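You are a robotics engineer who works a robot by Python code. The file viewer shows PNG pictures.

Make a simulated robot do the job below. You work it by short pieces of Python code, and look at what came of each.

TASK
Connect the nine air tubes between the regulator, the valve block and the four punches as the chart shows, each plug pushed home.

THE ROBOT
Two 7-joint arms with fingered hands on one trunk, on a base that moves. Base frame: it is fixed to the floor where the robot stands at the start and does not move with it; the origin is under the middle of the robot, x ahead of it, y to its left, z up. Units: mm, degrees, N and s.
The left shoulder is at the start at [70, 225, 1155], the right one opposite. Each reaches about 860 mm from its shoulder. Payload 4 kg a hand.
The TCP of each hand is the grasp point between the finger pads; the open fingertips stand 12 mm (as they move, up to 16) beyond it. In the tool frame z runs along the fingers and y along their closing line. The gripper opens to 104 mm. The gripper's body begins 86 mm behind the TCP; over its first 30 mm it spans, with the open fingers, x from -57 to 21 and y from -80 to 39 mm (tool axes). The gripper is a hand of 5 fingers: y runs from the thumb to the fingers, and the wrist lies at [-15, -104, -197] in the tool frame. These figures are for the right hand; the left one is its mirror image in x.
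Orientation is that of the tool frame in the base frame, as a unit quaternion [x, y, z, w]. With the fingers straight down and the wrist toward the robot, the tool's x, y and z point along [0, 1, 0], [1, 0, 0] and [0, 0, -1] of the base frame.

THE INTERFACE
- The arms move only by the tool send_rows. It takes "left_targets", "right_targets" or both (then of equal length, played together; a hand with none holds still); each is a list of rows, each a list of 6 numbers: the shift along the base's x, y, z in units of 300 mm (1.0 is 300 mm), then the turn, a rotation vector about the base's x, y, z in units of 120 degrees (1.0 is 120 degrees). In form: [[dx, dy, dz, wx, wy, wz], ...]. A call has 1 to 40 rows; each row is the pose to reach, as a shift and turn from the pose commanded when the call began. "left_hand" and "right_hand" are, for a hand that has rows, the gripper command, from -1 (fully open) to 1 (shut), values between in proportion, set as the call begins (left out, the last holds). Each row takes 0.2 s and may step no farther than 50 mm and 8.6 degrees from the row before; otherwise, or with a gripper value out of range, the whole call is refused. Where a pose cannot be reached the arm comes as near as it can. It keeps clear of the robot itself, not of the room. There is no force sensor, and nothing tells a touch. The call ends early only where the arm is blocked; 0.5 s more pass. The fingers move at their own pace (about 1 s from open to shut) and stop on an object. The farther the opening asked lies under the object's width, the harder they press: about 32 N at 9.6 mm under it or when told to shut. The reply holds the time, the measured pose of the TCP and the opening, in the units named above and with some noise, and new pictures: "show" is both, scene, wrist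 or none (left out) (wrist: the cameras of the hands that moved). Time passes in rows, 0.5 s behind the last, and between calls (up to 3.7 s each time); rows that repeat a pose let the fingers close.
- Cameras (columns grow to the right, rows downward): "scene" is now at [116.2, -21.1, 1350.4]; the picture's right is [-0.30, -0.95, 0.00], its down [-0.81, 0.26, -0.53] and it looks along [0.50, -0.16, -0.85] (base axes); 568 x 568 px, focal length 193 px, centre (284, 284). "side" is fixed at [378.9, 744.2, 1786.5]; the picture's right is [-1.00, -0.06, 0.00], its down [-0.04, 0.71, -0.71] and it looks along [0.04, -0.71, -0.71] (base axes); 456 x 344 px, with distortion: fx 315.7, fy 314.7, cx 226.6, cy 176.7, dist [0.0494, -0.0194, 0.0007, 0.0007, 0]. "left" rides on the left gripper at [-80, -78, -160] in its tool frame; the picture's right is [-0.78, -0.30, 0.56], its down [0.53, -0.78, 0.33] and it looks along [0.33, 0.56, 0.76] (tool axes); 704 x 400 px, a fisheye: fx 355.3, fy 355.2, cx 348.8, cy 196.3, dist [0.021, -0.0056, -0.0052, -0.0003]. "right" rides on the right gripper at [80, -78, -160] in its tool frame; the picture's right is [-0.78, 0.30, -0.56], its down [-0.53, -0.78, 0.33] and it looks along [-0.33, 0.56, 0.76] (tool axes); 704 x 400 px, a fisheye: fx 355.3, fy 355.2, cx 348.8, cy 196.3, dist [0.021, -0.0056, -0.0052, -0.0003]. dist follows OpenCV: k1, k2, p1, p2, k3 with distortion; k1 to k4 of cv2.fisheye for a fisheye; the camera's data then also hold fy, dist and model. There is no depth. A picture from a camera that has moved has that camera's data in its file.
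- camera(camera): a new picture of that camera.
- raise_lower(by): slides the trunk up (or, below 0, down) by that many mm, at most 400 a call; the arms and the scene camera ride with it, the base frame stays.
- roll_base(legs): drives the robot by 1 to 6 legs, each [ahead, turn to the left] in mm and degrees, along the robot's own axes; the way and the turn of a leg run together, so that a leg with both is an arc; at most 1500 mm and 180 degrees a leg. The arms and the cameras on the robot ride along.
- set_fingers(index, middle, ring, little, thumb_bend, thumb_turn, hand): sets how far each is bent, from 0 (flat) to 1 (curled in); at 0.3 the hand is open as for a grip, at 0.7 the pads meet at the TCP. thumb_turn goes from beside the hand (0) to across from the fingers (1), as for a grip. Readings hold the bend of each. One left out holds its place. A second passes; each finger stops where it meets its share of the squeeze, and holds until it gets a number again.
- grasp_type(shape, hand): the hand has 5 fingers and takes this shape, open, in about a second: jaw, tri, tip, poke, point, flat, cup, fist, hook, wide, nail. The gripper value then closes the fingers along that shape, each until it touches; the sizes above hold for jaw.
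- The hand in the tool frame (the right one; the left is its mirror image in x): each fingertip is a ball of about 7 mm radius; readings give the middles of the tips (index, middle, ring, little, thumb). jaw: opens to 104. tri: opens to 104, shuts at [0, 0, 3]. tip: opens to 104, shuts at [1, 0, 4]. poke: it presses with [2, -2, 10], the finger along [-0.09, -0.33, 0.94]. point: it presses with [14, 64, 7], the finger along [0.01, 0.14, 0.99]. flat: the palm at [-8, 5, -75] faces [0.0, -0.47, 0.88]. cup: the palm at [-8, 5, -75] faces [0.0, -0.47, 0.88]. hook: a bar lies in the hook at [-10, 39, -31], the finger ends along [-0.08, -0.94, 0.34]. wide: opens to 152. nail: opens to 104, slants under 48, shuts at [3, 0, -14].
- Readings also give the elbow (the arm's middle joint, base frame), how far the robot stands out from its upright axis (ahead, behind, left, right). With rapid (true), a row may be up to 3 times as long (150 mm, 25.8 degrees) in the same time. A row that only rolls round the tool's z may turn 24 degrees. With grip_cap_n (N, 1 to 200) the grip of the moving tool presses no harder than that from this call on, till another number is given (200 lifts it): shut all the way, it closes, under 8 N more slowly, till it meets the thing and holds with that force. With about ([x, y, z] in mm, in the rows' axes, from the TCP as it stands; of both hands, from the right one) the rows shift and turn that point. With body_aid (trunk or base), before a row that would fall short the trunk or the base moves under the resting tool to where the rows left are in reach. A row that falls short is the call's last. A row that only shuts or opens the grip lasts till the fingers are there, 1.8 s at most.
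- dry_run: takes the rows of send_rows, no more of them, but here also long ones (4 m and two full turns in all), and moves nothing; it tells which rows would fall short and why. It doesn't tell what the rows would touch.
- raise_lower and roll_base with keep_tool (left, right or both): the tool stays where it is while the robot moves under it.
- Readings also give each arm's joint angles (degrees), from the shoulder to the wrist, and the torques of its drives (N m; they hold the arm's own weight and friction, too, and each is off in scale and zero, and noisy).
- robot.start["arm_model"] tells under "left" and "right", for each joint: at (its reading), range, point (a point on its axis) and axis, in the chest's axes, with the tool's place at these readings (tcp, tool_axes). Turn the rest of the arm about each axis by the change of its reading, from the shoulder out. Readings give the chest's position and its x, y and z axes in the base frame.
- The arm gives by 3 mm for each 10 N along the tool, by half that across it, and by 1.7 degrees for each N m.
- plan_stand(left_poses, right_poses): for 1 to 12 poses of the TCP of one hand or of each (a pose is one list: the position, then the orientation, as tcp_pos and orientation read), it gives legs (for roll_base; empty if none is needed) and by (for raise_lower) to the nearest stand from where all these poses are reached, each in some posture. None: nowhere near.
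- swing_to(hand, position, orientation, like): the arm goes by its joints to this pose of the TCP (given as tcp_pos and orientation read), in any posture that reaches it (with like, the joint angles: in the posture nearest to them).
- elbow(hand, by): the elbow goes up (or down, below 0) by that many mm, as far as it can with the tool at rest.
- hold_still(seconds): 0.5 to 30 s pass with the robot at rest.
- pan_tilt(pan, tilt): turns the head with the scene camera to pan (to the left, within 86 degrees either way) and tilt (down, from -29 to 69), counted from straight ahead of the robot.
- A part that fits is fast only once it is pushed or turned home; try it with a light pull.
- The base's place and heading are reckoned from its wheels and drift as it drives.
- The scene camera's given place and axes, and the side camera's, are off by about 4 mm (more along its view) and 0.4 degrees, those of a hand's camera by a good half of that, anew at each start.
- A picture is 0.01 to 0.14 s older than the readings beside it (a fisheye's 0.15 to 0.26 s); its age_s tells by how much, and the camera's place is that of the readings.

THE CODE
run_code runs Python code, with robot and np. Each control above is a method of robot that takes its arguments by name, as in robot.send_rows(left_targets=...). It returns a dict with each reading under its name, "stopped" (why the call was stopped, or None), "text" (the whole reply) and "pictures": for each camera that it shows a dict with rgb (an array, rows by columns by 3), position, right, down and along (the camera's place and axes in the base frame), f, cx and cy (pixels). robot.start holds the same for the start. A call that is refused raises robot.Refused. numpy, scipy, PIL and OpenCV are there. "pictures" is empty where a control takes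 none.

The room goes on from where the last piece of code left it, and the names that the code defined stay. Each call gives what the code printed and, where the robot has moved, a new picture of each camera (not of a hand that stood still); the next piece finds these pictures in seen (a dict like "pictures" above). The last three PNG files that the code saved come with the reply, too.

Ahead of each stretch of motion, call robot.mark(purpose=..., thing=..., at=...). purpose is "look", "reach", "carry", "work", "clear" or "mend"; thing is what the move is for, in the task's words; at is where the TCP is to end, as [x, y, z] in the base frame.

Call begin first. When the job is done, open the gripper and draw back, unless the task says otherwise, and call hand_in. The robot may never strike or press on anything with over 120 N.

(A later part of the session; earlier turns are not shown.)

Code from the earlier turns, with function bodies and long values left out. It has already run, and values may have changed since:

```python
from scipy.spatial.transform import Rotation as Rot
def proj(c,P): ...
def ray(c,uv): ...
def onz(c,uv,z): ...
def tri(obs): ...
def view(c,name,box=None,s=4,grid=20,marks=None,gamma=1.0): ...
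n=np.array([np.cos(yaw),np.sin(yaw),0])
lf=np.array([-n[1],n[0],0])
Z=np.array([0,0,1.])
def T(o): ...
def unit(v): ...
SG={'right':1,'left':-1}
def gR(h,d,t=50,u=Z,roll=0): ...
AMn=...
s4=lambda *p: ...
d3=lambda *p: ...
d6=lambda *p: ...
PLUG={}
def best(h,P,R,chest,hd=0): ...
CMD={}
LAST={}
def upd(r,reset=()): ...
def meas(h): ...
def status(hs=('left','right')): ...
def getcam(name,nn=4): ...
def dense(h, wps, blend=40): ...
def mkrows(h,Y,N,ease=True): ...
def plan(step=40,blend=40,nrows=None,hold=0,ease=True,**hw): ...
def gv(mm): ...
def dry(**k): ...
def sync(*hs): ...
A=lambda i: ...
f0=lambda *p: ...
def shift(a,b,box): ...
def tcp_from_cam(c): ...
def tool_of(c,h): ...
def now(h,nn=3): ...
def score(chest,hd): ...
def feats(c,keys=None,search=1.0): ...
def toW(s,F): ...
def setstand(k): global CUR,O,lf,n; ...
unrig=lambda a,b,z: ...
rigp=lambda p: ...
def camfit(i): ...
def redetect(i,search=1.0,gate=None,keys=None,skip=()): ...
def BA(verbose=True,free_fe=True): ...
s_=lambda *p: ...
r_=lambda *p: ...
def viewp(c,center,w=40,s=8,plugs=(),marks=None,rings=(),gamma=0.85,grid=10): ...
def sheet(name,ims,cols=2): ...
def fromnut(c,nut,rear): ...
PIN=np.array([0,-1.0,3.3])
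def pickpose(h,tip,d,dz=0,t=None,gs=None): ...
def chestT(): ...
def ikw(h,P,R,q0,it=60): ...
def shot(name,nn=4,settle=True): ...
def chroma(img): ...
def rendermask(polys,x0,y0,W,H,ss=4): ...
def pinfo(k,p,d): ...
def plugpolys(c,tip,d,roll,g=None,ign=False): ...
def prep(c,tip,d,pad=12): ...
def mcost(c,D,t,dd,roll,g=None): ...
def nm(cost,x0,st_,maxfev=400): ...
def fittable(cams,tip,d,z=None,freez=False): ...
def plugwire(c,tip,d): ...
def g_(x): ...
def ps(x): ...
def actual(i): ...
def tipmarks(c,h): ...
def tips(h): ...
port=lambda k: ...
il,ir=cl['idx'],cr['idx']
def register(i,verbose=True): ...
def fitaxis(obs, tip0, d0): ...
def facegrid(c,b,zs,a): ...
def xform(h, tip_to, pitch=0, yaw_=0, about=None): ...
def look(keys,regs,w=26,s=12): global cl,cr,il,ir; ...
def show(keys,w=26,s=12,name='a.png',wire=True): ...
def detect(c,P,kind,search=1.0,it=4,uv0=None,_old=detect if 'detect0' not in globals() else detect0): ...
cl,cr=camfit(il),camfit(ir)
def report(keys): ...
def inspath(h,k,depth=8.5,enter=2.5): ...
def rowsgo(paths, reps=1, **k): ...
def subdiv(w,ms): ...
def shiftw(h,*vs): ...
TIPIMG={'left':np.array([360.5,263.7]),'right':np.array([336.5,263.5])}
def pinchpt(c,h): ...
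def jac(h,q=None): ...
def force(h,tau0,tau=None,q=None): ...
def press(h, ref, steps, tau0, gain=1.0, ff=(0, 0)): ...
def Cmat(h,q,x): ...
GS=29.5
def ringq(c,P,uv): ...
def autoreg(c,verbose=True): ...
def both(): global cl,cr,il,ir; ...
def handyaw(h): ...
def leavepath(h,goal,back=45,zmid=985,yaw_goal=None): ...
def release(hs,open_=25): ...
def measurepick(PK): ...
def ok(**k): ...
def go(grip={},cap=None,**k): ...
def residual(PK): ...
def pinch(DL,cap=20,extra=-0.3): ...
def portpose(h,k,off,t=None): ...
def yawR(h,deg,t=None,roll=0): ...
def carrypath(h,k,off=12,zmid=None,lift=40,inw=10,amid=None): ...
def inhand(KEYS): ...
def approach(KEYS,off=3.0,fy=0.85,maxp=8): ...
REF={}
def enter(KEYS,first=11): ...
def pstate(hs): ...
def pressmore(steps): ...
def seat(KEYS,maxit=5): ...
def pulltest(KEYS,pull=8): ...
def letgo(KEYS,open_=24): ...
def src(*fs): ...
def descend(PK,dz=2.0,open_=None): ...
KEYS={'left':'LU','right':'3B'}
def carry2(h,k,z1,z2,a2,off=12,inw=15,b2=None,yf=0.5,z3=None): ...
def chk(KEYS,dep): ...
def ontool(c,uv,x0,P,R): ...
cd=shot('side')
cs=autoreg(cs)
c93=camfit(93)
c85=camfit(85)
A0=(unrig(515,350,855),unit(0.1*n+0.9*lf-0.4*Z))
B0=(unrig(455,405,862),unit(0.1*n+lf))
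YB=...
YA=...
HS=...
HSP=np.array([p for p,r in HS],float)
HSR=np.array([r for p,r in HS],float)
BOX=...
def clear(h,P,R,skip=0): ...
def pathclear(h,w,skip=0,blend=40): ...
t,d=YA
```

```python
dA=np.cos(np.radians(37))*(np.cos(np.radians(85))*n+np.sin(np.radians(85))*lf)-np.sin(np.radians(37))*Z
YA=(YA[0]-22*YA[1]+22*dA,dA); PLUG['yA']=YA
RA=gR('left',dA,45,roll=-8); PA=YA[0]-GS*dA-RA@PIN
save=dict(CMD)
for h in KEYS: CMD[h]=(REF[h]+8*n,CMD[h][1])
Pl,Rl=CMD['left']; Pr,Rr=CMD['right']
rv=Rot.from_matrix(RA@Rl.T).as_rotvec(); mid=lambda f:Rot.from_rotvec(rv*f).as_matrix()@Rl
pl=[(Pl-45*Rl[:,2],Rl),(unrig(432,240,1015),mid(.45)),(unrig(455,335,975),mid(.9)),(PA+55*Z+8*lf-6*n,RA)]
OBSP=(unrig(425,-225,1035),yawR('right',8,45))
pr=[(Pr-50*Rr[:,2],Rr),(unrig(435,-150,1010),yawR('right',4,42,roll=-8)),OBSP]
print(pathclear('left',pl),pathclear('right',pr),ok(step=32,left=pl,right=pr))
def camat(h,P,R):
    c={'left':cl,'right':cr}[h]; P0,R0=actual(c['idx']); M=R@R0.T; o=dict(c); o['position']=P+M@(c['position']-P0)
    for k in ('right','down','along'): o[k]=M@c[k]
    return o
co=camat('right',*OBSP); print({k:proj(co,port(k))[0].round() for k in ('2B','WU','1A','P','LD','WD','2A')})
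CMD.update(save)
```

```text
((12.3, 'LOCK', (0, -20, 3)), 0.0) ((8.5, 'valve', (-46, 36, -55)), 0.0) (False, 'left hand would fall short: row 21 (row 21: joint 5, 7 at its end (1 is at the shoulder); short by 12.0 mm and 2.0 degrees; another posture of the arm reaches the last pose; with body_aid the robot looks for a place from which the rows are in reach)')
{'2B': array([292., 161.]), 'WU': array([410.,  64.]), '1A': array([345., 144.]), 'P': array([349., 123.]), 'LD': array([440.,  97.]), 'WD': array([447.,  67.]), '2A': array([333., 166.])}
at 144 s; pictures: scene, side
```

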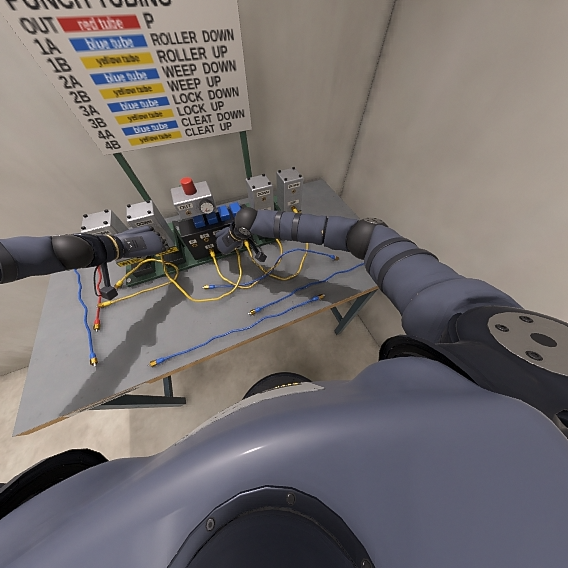

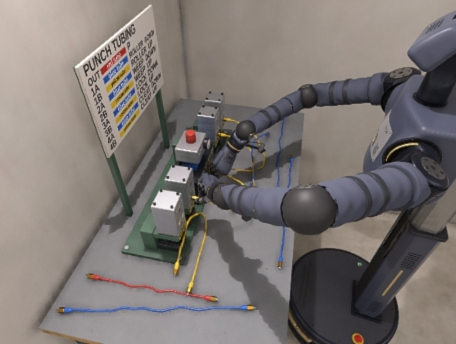

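```python
print(AMn['left']['rg'])
for h in KEYS: CMD[h]=(REF[h]+8*n,CMD[h][1])
def track(h,w,q=None,st=10):
    q=np.array(LAST[h+'_joint angles'],float) if q is None else q; out=[]
    for y in dense(h,w)[::st]:
        q,e,mg,_=ikw(h,y[:3],Rot.from_quat(y[3:]).as_matrix(),q,12); out.append(np.r_[q,e,mg])
    return np.array(out)
print(track('left',pl)[::4].round())
CMD.update(save)
res=[]
for ro in (-8,0,8):
  for f1,f2 in ((.45,.9),(.25,.6),(.7,1.0)):
    for zz in (1015,985):
        RA=gR('left',dA,45,roll=ro); PA=YA[0]-GS*dA-RA@PIN; rv=Rot.from_matrix(RA@Rl.T).as_rotvec()
        p_=[(Pl-45*Rl[:,2],Rl),(unrig(432,240,zz),mid(f1)),(unrig(455,335,zz-40),mid(f2)),(PA+55*Z+8*lf-6*n,RA),(PA,RA)]
        o=ok(step=32,left=p_); print(ro,f1,f2,zz,o[0],o[1][26:90])
```

```text
[[ -66.  170.]
 [ -23.  147.]
 [-147.  147.]
 [   2.  144.]
 [-164.  164.]
 [-115.  115.]
 [-172.  172.]]
[[ 113.   46. -145.   97.   29.    6.   14.    0.    2.]
 [ 120.   49. -147.  105.   12.    4.   32.    7.    0.]
 [ 123.   52. -147.  108.    8.   -0.   40.   29.    0.]
 [ 123.   56. -147.  111.   25.   -5.   27.   23.    0.]
 [ 106.   68. -124.  113.   57.  -18.  -11.    0.   23.]
 [  79.   73.  -93.  114.   56.  -28.  -12.    0.   30.]
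 [  69.   75.  -81.  116.   52.  -32.   -4.    0.   28.]
 [  62.   76.  -74.  117.   48.  -35.    4.    0.   27.]
 [  57.   77.  -69.  116.   45.  -37.   11.    0.   28.]
 [  54.   76.  -65.  115.   43.  -40.   17.    0.   29.]
 [  51.   76.  -62.  113.   42.  -43.   23.    0.   31.]
 [  49.   75.  -60.  111.   41.  -45.   29.    0.   33.]
 [  48.   74.  -58.  109.   41.  -48.   33.    0.   35.]
 [  47.   72.  -57.  105.   41.  -51.   37.    0.   39.]
 [  47.   67.  -56.   97.   39.  -52.   39.    0.   47.]]
-8 0.45 0.9 1015 False : row 21, 22, 23 (row 21: joint 5, 7 at its end (1 is at the sho
-8 0.45 0.9 985 False : row 20, 21, 22 (row 20: joint 5, 7 at its end (1 is at the sho
-8 0.25 0.6 1015 False : row 20, 21, 22 (row 20: joint 5, 7 at its end (1 is at the sho
-8 0.25 0.6 985 False : row 20, 21, 22 (row 20: joint 5, 7 at its end (1 is at the sho
-8 0.7 1.0 1015 False : row 20, 21, 22, 23, 24 (row 20: joint 5, 7 at its end (1 is at
-8 0.7 1.0 985 False : row 20, 21, 22, 23, 24 (row 20: joint 5, 7 at its end (1 is at
0 0.45 0.9 1015 True 
0 0.45 0.9 985 True 
0 0.25 0.6 1015 True 
0 0.25 0.6 985 True 
0 0.7 1.0 1015 True 
0 0.7 1.0 985 True 
8 0.45 0.9 1015 True 
8 0.45 0.9 985 True 
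8 0.25 0.6 1015 True 
8 0.25 0.6 985 True 
8 0.7 1.0 1015 True 
8 0.7 1.0 985 True
at 144 s; pictures: scene, side
```

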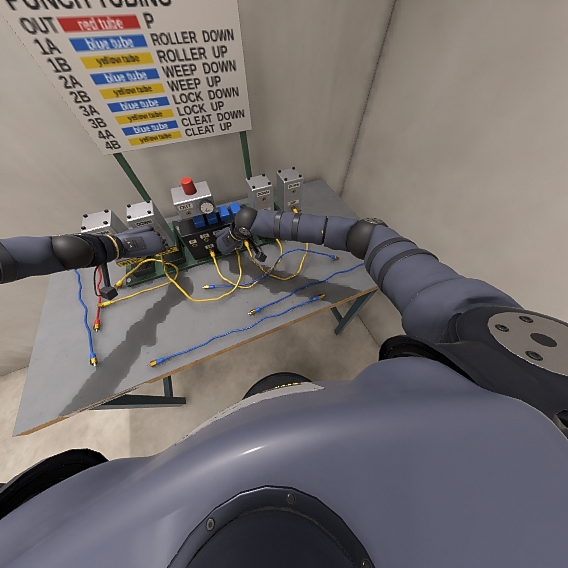

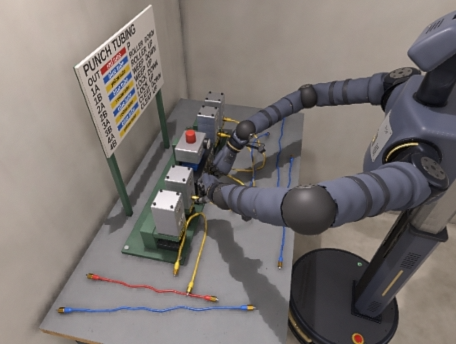

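```python
def Aroll(ro,tt=45): R=gR('left',dA,tt,roll=ro); return YA[0]-GS*dA-R@PIN,R
good=[]
for y1,t1,r1 in [(25,48,0),(25,40,0),(20,45,15),(20,45,-15),(35,45,10),(35,35,10),(30,35,-10),(10,43,15),(15,35,20)]:
    PA,RA=Aroll(-5); R1=yawR('left',y1,t1,roll=r1); R2=Rot.from_rotvec(0.7*Rot.from_matrix(RA@R1.T).as_rotvec()).as_matrix()@R1
    p_=[(Pl-45*Rl[:,2],Rl),(unrig(432,200,1015),R1),(unrig(450,330,985),R2),(PA+55*Z+8*lf-6*n,RA)]
    o=ok(step=32,left=p_+[Aroll(-25)]); print(y1,t1,r1,o[0],o[1][26:90],pathclear('left',p_,2))
```

```text
25 48 0 False : row 21, 22, 23, 24, 25 (row 21: joint 5, 7 at its end (1 is at ((13.6, 'WEEP', (6, 45, -62)), 0.88)
25 40 0 False : row 21, 22, 23, 24 (row 21: joint 5, 7 at its end (1 is at the ((14.3, 'WEEP', (6, 45, -62)), 0.88)
20 45 15 False : row 22, 23, 24, 25, 26 (row 22: joint 5, 7 at its end (1 is at ((10.9, 'WEEP', (6, 45, -62)), 0.88)
20 45 -15 True  ((16.7, 'WEEP', (6, 45, -62)), 0.88)
35 45 10 False : row 22, 23, 24, 25 (row 22: joint 5, 7 at its end (1 is at the ((12.2, 'WEEP', (6, 45, -62)), 0.87)
35 35 10 False : row 21, 22, 23, 24, 25 (row 21: joint 5, 7 at its end (1 is at ((13.2, 'WEEP', (6, 45, -62)), 0.88)
30 35 -10 False : row 20, 21, 22, 23, 24 (row 20: joint 5, 7 at its end (1 is at ((16.8, 'WEEP', (6, 45, -62)), 0.89)
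10 43 15 False : row 23, 24, 25, 26 (row 23: joint 5, 7 at its end (1 is at the ((10.8, 'WEEP', (6, 45, -62)), 0.85)
15 35 20 False : row 24, 25, 26, 27 (row 24: joint 5, 7 at its end (1 is at the ((10.4, 'WEEP', (6, 45, -62)), 0.87)
at 144 s; pictures: scene, side
```

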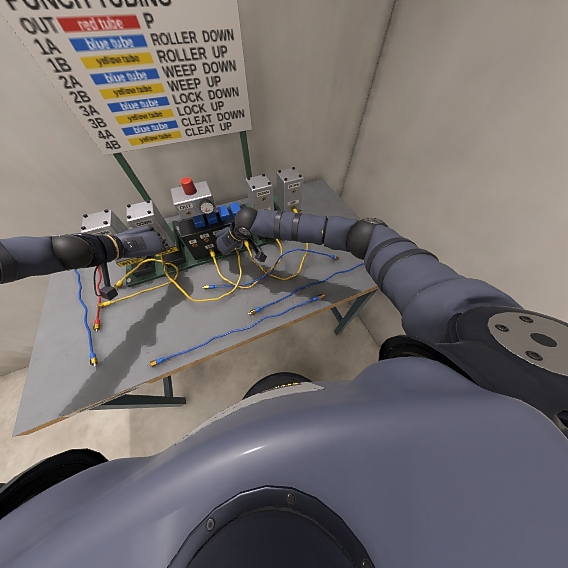

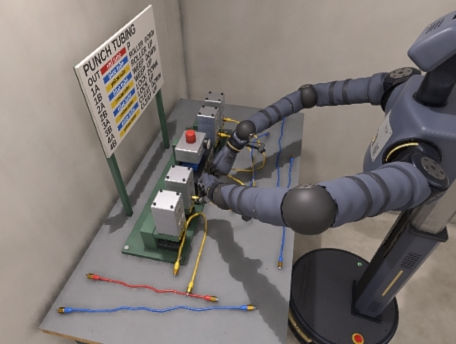

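```python
robot.mark(purpose='clear',thing='yellow plugs at 3B and LOCK UP',at=(REF['left']-30*n+33*Z).round().tolist())
letgo(KEYS)
Pl,Rl=CMD['left']; Pr,Rr=CMD['right']
for y1,t1,r1 in [(20,45,-15),(18,46,-20),(15,48,-22),(22,50,-18)]:
    PA,RA=Aroll(-5); R1=yawR('left',y1,t1,roll=r1); R2=Rot.from_rotvec(0.7*Rot.from_matrix(RA@R1.T).as_rotvec()).as_matrix()@R1
    pl=[(Pl-45*Rl[:,2],Rl),(unrig(432,200,1015),R1),(unrig(450,330,985),R2),(PA+55*Z+8*lf-6*n,RA)]
    o=ok(step=32,left=pl+[Aroll(-25)]); print(y1,t1,r1,o)
    if o[0]: break
pr=[(Pr-50*Rr[:,2],Rr),(unrig(435,-150,1010),yawR('right',4,42,roll=-8)),OBSP]
assert o[0]
robot.mark(purpose='reach',thing='yellow tube for 2B and WEEP UP',at=PA.round().tolist())
go(step=32,left=pl,right=pr,grip={'left':gv(30)})
both(); cs=shot('scene')
sheet('a.png',[viewp(cl,YA[0]-22*YA[1],36,9,[YA]),viewp(cr,YA[0]-22*YA[1],18,18,[YA])])
```

```text
left tcp [507.7  55.9 990.1] gap 22.9 q [ 114.   45. -146.   97.   35.    6.    9.] el [ 242.  367. 1335.] err(rig) [ 0.4 -0.5  0.4] rot [ 0.3 -0.2  0.4]
right tcp [ 476.3 -165.5  899.5] gap 24.7 q [ 65.  17. -81.  74.  56. -48. -52.] el [ 119. -384. 1125.] err(rig) [ 2.1 -0.9  0.5] rot [-0.1  0.1 -0.1]
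t 145.5 base [-155.4, 2.7, -14.4] chest [-155.8, 1.5, 1255.0]
20 45 -15 (True, 'every row is in reach')
left tcp [555.  261.3 927.6] gap 29.7 q [  95.   60. -122.   86.   51.  -36.   56.] el [ 210.  427. 1262.] err(rig) [0.8 2.3 1. ] rot [0.1 0.4 0.2]
right tcp [ 384.3 -287.2 1036.4] gap 24.0 q [ 63.  54. -66. 102.  94. -42. -82.] el [ -26. -531. 1169.] err(rig) [1.2 0.3 1.4] rot [-0.3  0.1 -0.3]
t 151.0 base [-155.3, 2.7, -14.4] chest [-156.7, 1.6, 1255.6]
115 left [-0.77  0.29  0.28  0.03  0.06  0.01] {'WU': [-0.0, 0.0]}
116 right [ 0.13  0.31 -0.08 -0.01 -0.01  0.11] {'P': [-0.0, -0.2], '1A': [0.1, -0.1], '2A': [-0.2, 0.1], '2B': [0.1, 0.1], '3A': [-0.1, -0.0], '4A': [0.2, 0.1]}
at 151 s; pictures: scene, right, left, side, a.png
```

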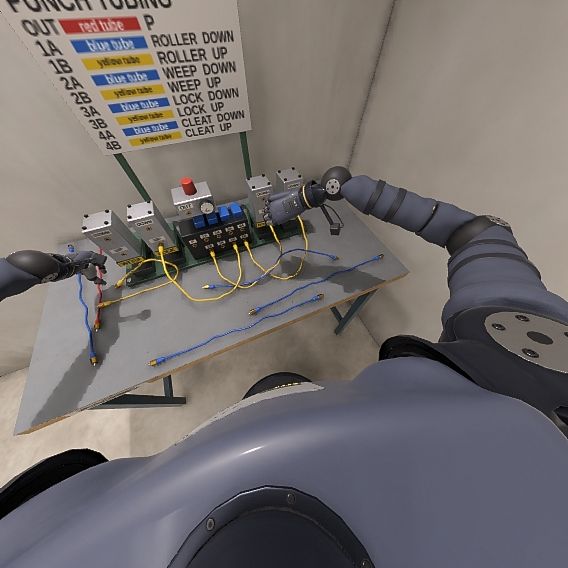

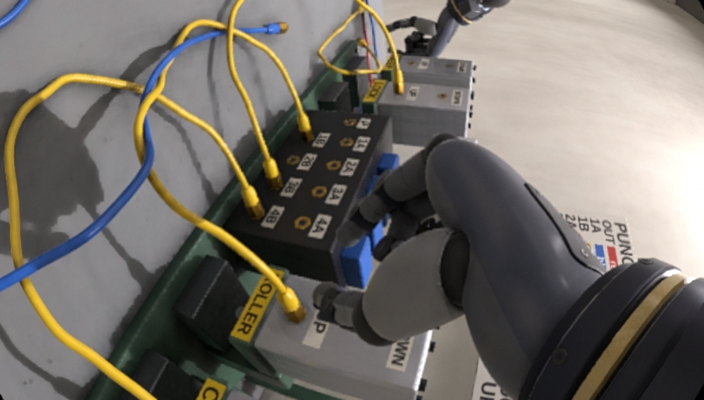

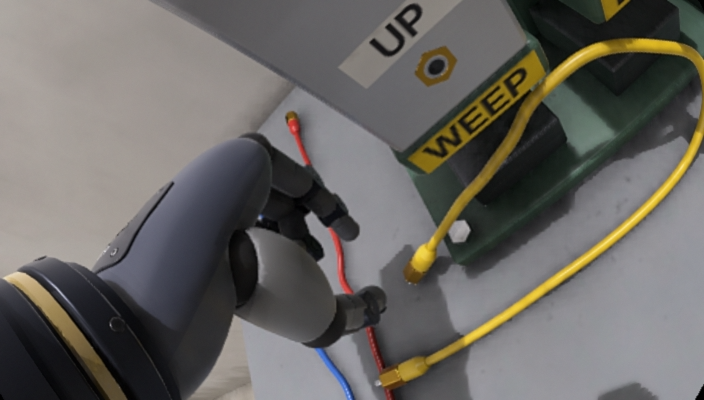

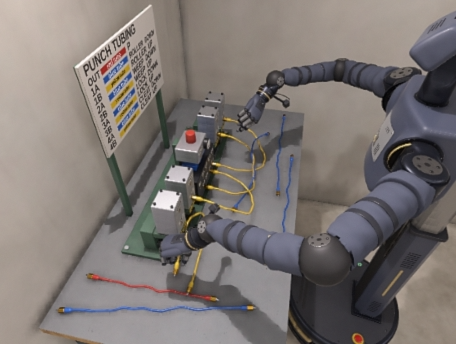

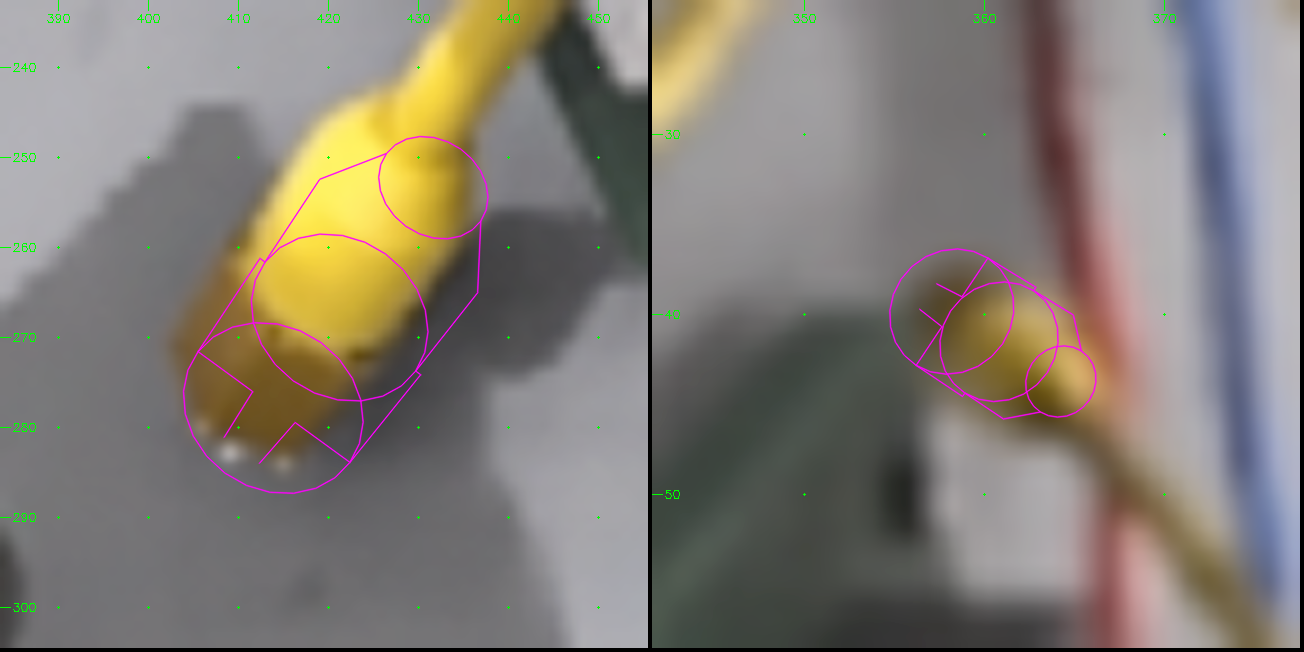

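```python
YA=fitaxis([(cl,45,(430,246.5),.6),(cl,24.7,(419.7,263),.7),(cl,8.5,(412,274.5),.9),(cl,0,(408.7,280.5),1.2),(cr,45,(365.3,44.5),.5),(cr,24.7,(361.5,42.3),.6),(cs,45,(121.3,280.3),1.2),(cs,24.7,(117.7,284.3),1.2),(c93,45,(331.3,137.3),.6),(c93,24.7,(339.3,144),.8),(c85,45,(323,144.3),.6),(c85,24.7,(331.7,151.7),.8)],*YA); pinfo('A',*YA)
YB=fitaxis([(cl,45,(428,361),1),(cl,0,(376,383),1),(cs,45,(111,301.7),1),(cs,0,(96,306),1),(c93,45,(353.7,184),.6),(c93,24.7,(352.3,192.5),.8),(c85,45,(346.3,191.7),.6)],*B0); pinfo('B',*YB)
sheet('a.png',[viewp(cl,YA[0]-22*YA[1],36,9,[YA]),viewp(cl,YB[0]-22*YB[1],36,9,[YB])])
dA=YA[1]; PA,RA=Aroll(-5); print(clear('left',PA,RA,0),clear('left',PA,RA,2))
```

```text
res [-0.4  2.2 -0.2  1.1  0.4  0.5  0.1 -0.1 -1.4  2.  -0.4  0.9 -0.2  0.1  0.6 -0.5 -0.  -0.9 -1.2 -1.  -0.9 -1.5 -1.9 -1.9]
A [518.  357.2 851.7] yaw 88.2 pitch -36.1
res [-0.8  1.8 -0.1  0.3  0.2 -0.1  0.1 -0.2  0.5 -0.6  0.2 -1.  -0.4 -1.6]
B [457.9 408.8 859.9] yaw 87.6 pitch 1.3
(10.1, 'table', (0, -20, 3)) (14.7, 'WEEP', (5, 20, -95))
at 151 s; pictures: a.png
```

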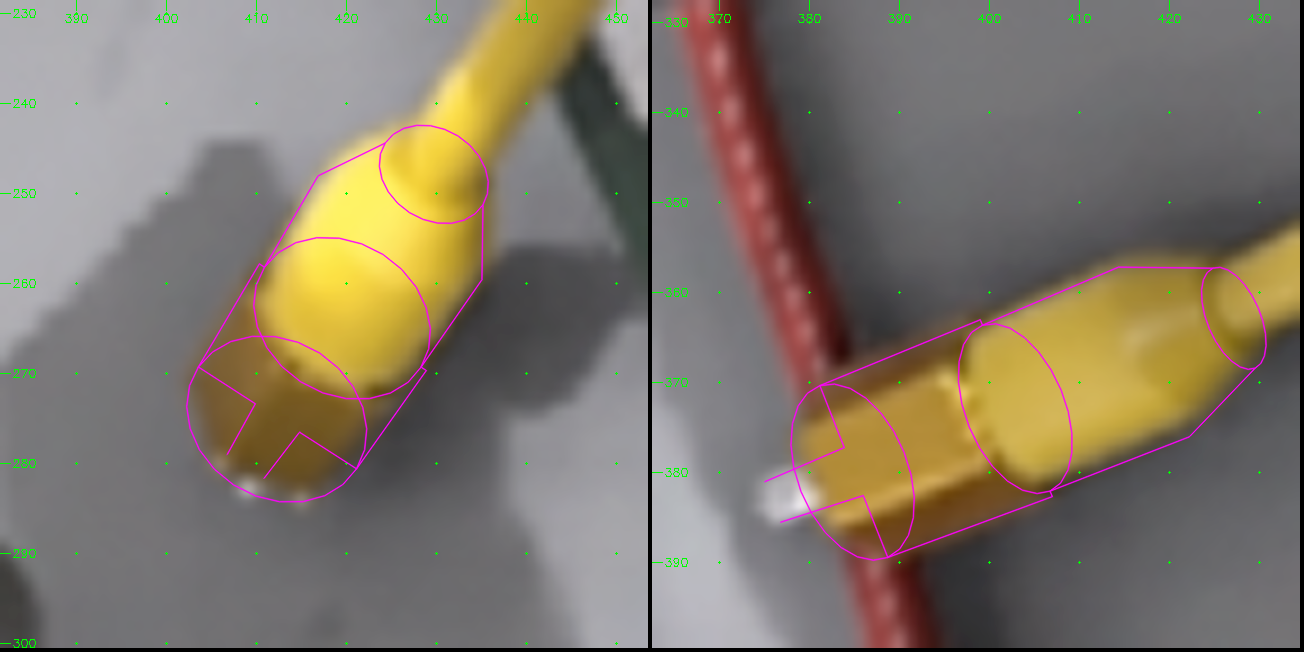

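```python
CMD['left']=actual(il)
go(step=15,left=[(PA+22*Z+2*lf,RA),(PA,RA)])
def resid1(h,pl,roll_=True):
    C=both(); c=C[h]; p,d=pl; R=CMD[h][1]; e=unit(R[:,1]-(R[:,1]@d)*d); u=np.cross(d,e); u*=np.sign(u[2]); D=prep(c,p,d,7)
    for rnd in range(2):
        def ps(x): dd=unit(d+x[2]/40*u); return p-GS*d+x[0]*e+x[1]*u+GS*dd,dd
        o=min([nm(lambda x:mcost(c,D,*ps(x),x[3]/5)+2*x[2]**2,np.array([0,0,0,r0]),1.5,200) for r0 in (0,2.6)],key=lambda o:o.fun); t,dd=ps(o.x); D=prep(c,t,dd,4)
    dl=t-GS*dd-pinchpt(c,h); print(h,'plug moved',o.x[:3].round(1),'to go: along',round(dl@dd,1),'y',round(dl@e,1),'up',round(dl@u,1))
    sheet('a.png',[viewp(c,t-25*dd,42,8,[(t,dd)],[TIPIMG[h]],gamma=.7)]); return dl,(t,dd)
dl,YA2=resid1('left',YA)
```

```text
left tcp [560.3 247.1 873.4] gap 29.7 q [  87.   54. -121.   81.   42.  -35.   68.] el [ 232.  402. 1235.] err(rig) [-0.8 -2.4  1. ] rot [-0.1  0.2  0.1]
t 152.6 base [-155.3, 2.7, -14.4] chest [-155.9, 2.2, 1255.6]
118 left no ports
119 right [ 0.69  0.31 -0.06  0.02 -0.07  0.1 ] {'1A': [-0.1, -0.2], '2A': [-0.0, 0.3], '2B': [-0.1, -0.1], '3A': [0.2, -0.1], '4A': [0.1, 0.2]}
left plug moved [ 0.4 -1.7  0.1] to go: along 0.6 y 0.6 up -1.6
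at 153 s; pictures: scene, left, side, a.png
```

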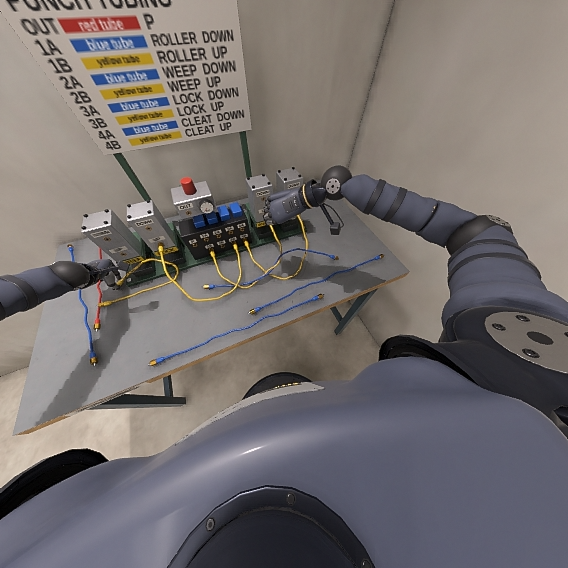

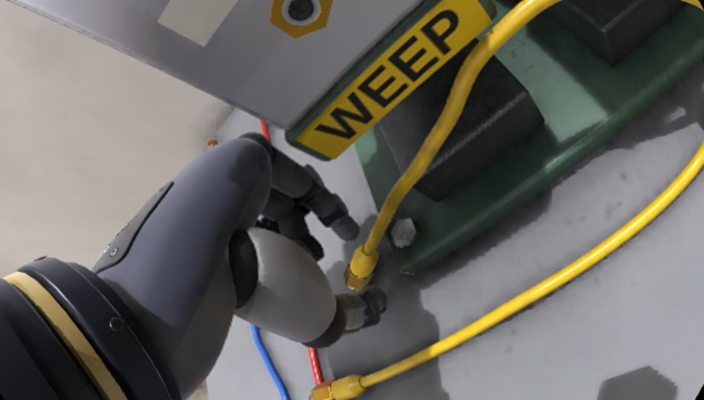

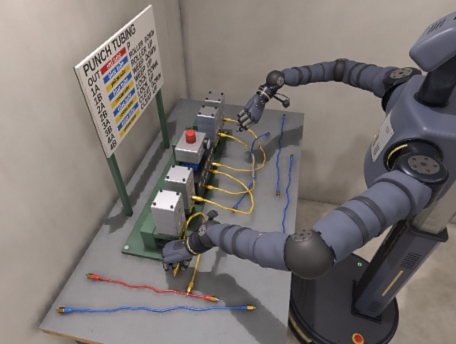

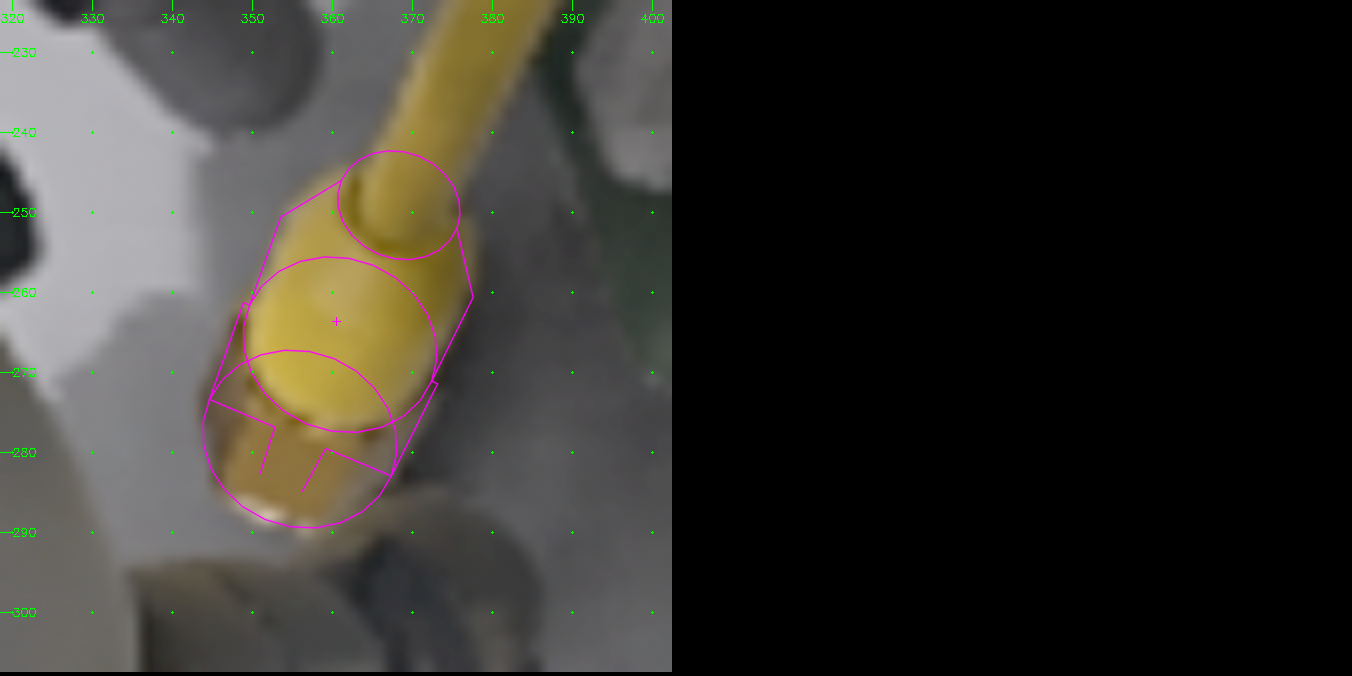

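```python
pinch({'left':dl},extra=0)
KEYS={'left':'2B'}
P,R=CMD['left']; Pe,Re=portpose('left','2B',12)
def slerp(Ra,Rb,f): return Rot.from_rotvec(f*Rot.from_matrix(Rb@Ra.T).as_rotvec()).as_matrix()@Ra
R1=yawR('left',62,36,roll=-8); R2=yawR('left',30,45,roll=-10)
pa=[(P+30*Z-12*n+3*lf,R),(unrig(440,325,965),slerp(R,R1,.6)),(unrig(395,270,1015),R1),(unrig(385,150,1025),R2)]
pb=[(unrig(400,10,1000),yawR('left',8,44,roll=-3)),(Pe-38*n+36*Z,Re),(Pe,Re)]
print(pathclear('left',pa+pb,2),ok(step=30,left=pa+pb))
```

```text
left tcp [561.8 247.1 873. ] gap 8.5 q [  87.   54. -121.   81.   42.  -35.   68.] el [ 230.  400. 1233.] err(rig) [-0.1 -1.7  2.2] rot [-0.   0.2  0.1]
t 153.9 base [-155.3, 2.7, -14.4] chest [-156.0, 2.2, 1255.6]
left [[-2.3, 10.9, 4.0], [0.4, -10.7, 3.1]] [-1.9 27.2  3.7]
((10.3, 'WEEP', (6, 45, -62)), 0.13) (True, 'every row is in reach')
at 155 s; pictures: scene, left, side, a.png
```

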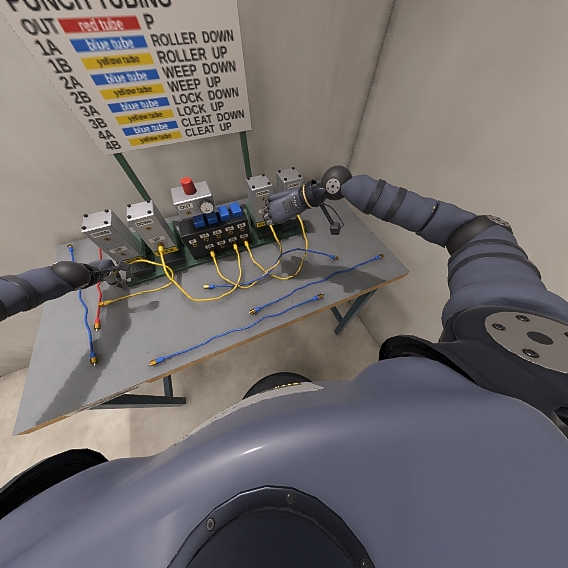

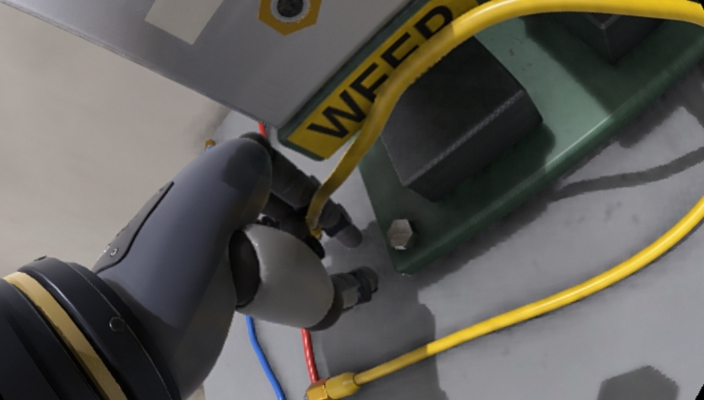

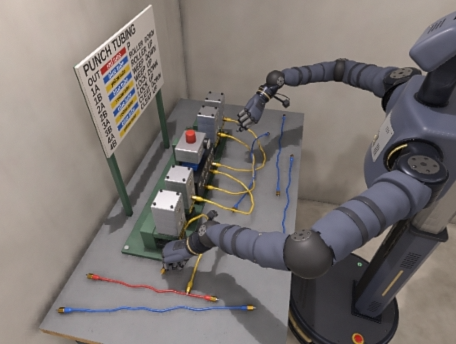

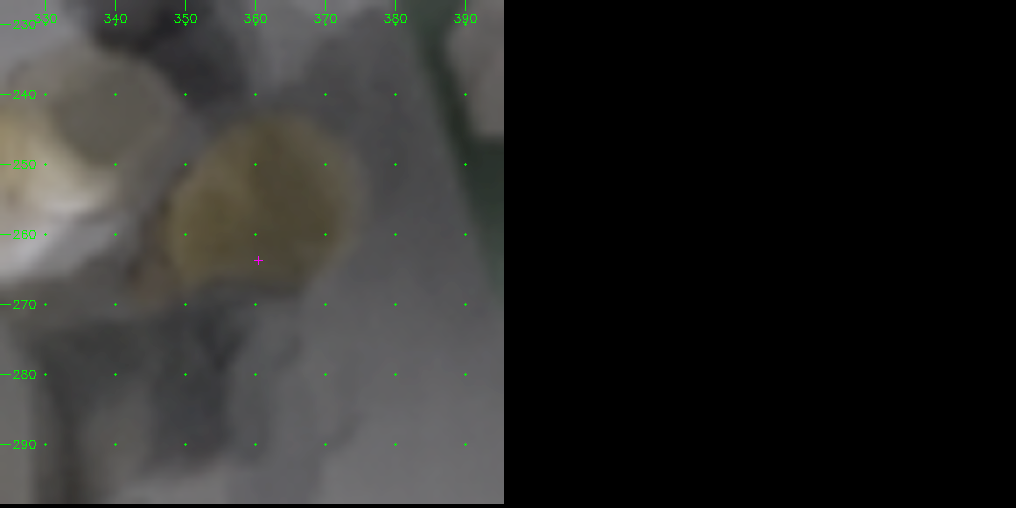

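```python
both(); cs=shot('scene'); cd=shot('side'); r=robot.camera(camera='left'); upd(r); status(['left']); print(LAST['left_fingertips'])
sheet('a.png',[viewp(cl,(330,245),70,5,gamma=.6),viewp(cr,(362,40),22,16,gamma=.7),viewp(cs,(112,280),25,14,gamma=.7),viewp(cd,(178,260),25,14,gamma=.7)])
```

```text
121 left no ports
122 right [ 0.34  0.34 -0.04  0.05 -0.12 -0.01] {'1A': [-0.1, -0.3], '2A': [0.1, 0.3], '2B': [0.0, -0.1], '3A': [0.1, 0.2], '4A': [-0.1, -0.1]}
left tcp [561.8 247.1 873. ] gap 8.5 q [  87.   54. -121.   81.   42.  -35.   68.] el [ 230.  400. 1233.] err(rig) [-0.1 -1.7  2.2] rot [-0.   0.2  0.1]
t 153.9 base [-155.3, 2.7, -14.4] chest [-156.0, 2.2, 1255.6]
[[-2.3, 10.9, 4.0], [7.8, -2.9, -53.9], [23.7, -6.8, -62.7], [35.7, -7.4, -67.1], [0.4, -10.7, 3.1]]
at 157 s; pictures: a.png
```

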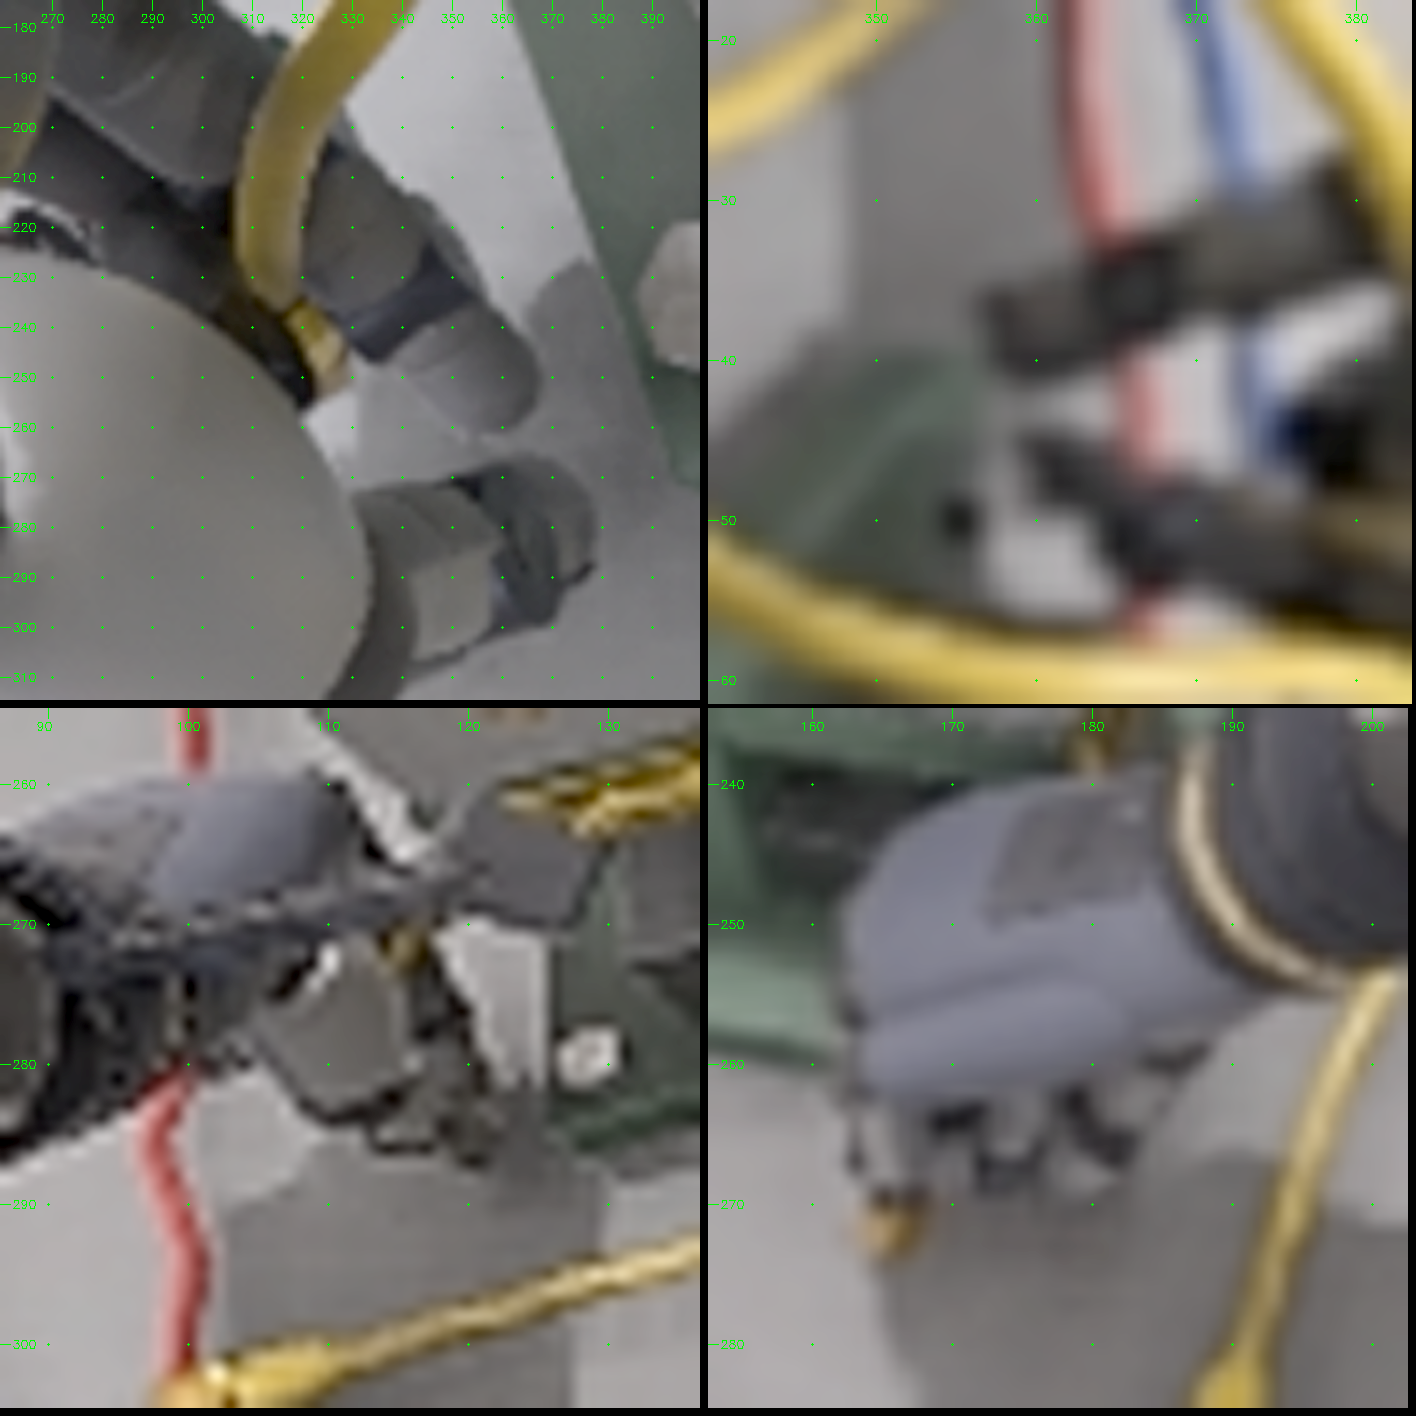

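```python
P,R=now('left')
for z in (855,870,885,900):
    q=onz(cd,[(166.5,273.5)],z)[0]; print(z,rigp(q).round(),'tool',((q-P)@R).round())
for dist in (200,215,230,245):
    q=cl['position']+ray(cl,(322,243))[0]*dist; q2=cl['position']+ray(cl,(313,222))[0]*(dist-20); print(dist,rigp(q).round(),'tool',((q-P)@R).round(),proj(cd,q)[0].round(),proj(cs,q)[0].round(),proj(cr,q)[0].round(),'tube',((q2-P)@R).round(),proj(cs,q2)[0].round(),proj(cr,q2)[0].round())
print(((tips('left')-P)@R).round())
sheet('a.png',[(view(cl,None,(200,0,704,400),2,grid=50,gamma=.7)),view(cr,None,(300,0,460,110),6,grid=20,gamma=.7)],1)
```

```text
855 [552. 350. 855.] tool [16. 34. 20.]
870 [547. 358. 870.] tool [25. 31.  6.]
885 [542. 365. 885.] tool [35. 27. -8.]
900 [538. 372. 900.] tool [ 44.  24. -22.]
200 [532. 342. 883.] tool [ 12.  16. -11.] [172. 268.] [113. 278.] [370.  48.] tube [  1.  16. -32.] [114. 274.] [377.  51.]
215 [539. 350. 874.] tool [19. 23.  0.] [170. 271.] [113. 279.] [367.  50.] tube [  8.  24. -21.] [113. 274.] [374.  53.]
230 [547. 359. 864.] tool [26. 30. 12.] [167. 275.] [112. 280.] [364.  52.] tube [ 15.  32. -10.] [112. 275.] [371.  55.]
245 [554. 368. 854.] tool [33. 37. 23.] [164. 278.] [112. 280.] [361.  53.] tube [21. 40.  1.] [112. 275.] [368.  57.]
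[[ -3.   7.   1.]
 [  8.  -3. -50.]
 [ 24.  -7. -59.]
 [ 35.  -8. -64.]
 [ -1. -10.   1.]]
at 157 s; pictures: scene, side, a.png
```

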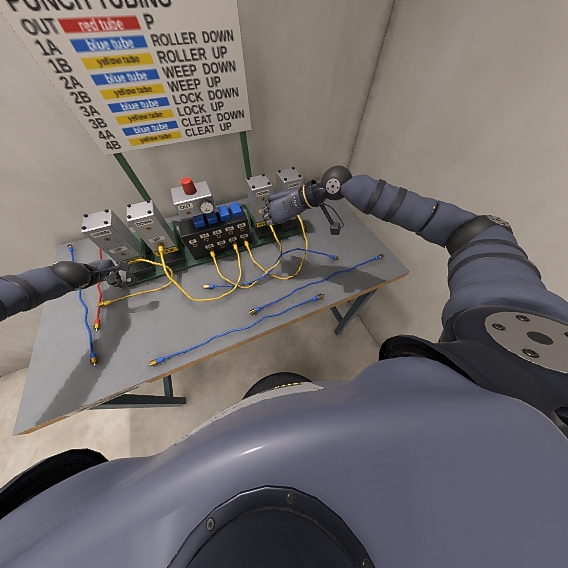

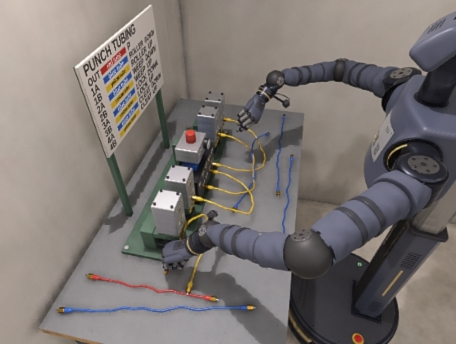

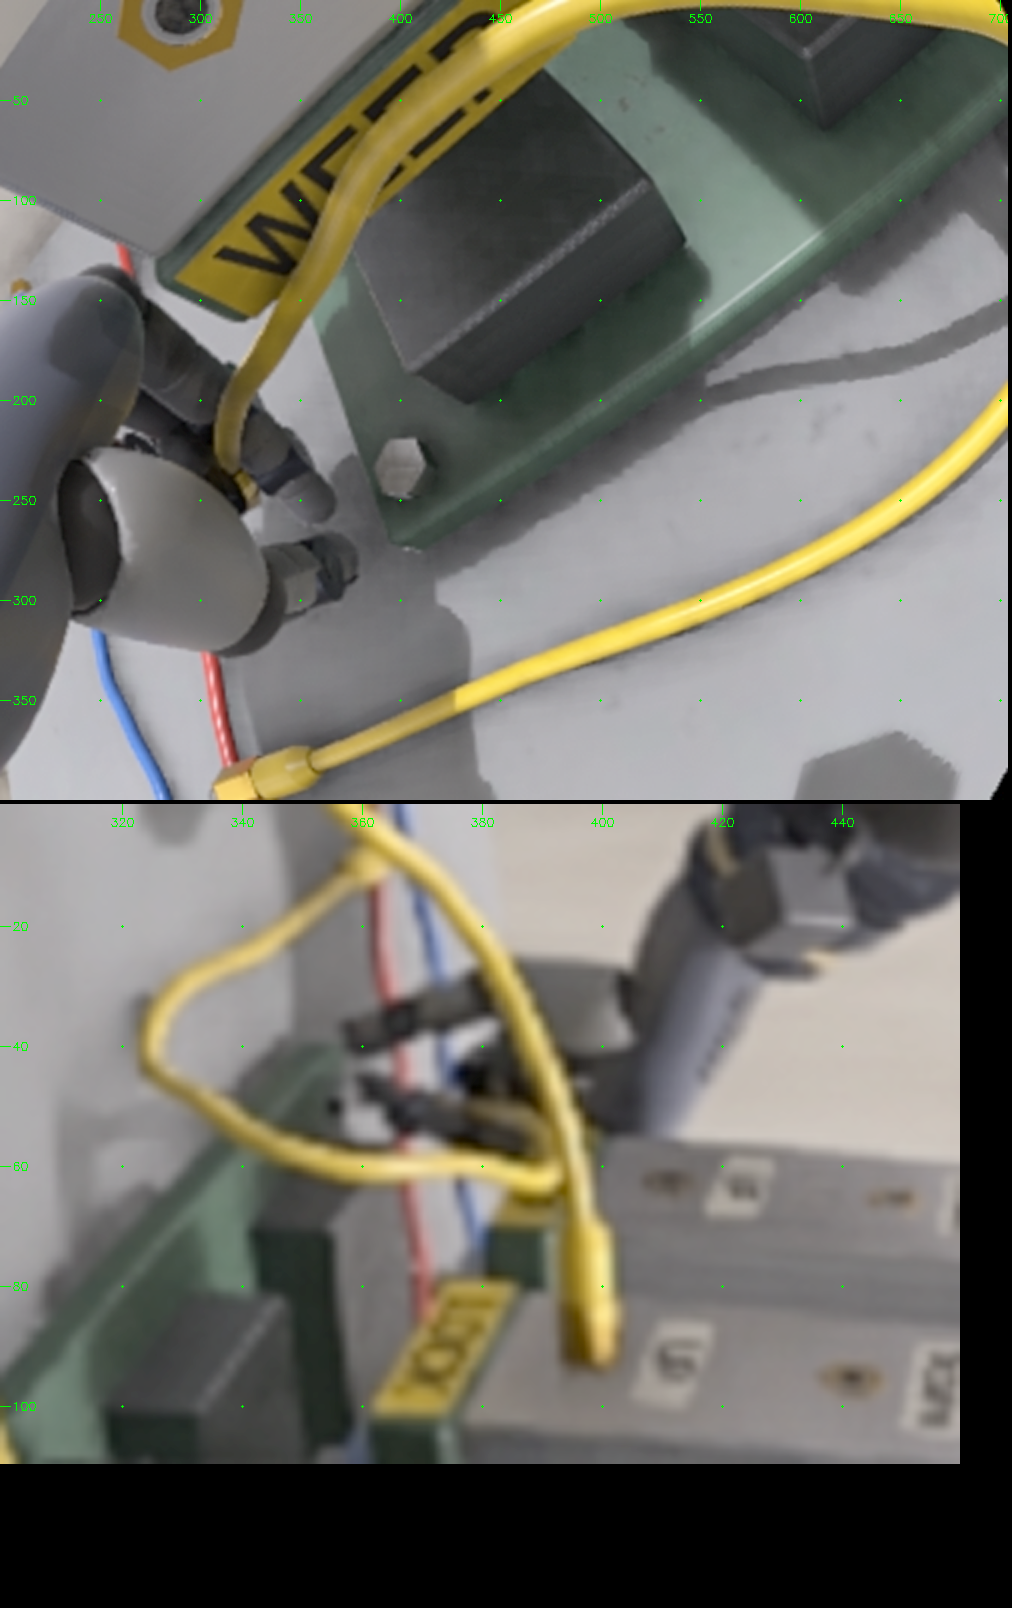

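```python
P,R=CMD['left']
robot.mark(purpose='mend',thing='yellow tube for 2B and WEEP UP',at=unrig(385,340,950).round().tolist())
w=[(P+18*Z-15*n+3*lf,R),(unrig(440,342,897),R),(unrig(385,338,888),R)]
print(pathclear('left',w,0))
go(step=18,left=w)
both(); cs=shot('scene')
sheet('a.png',[viewp(cl,(330,245),70,5,gamma=.6),viewp(cs,(125,300),50,7,gamma=.7)])
```

```text
((8.5, 'table', (0, -20, 3)), 0.0)
left tcp [429.6 272.5 887.6] gap 5.6 q [  89.   74. -123.  112.   25.  -47.   78.] el [ 147.  482. 1242.] err(rig) [-0.8 -2.7 -0.4] rot [-0.   0.2  0.1]
t 159.2 base [-155.3, 2.7, -14.4] chest [-156.0, 2.2, 1255.7]
125 left no ports
126 right [ 0.61  0.44 -0.21 -0.01 -0.08  0.07] {'1A': [-0.2, -0.4], '2A': [0.0, 0.3], '2B': [0.0, -0.2], '3A': [0.2, 0.1], '4A': [0.0, 0.2]}
at 160 s; pictures: scene, left, side, a.png
```

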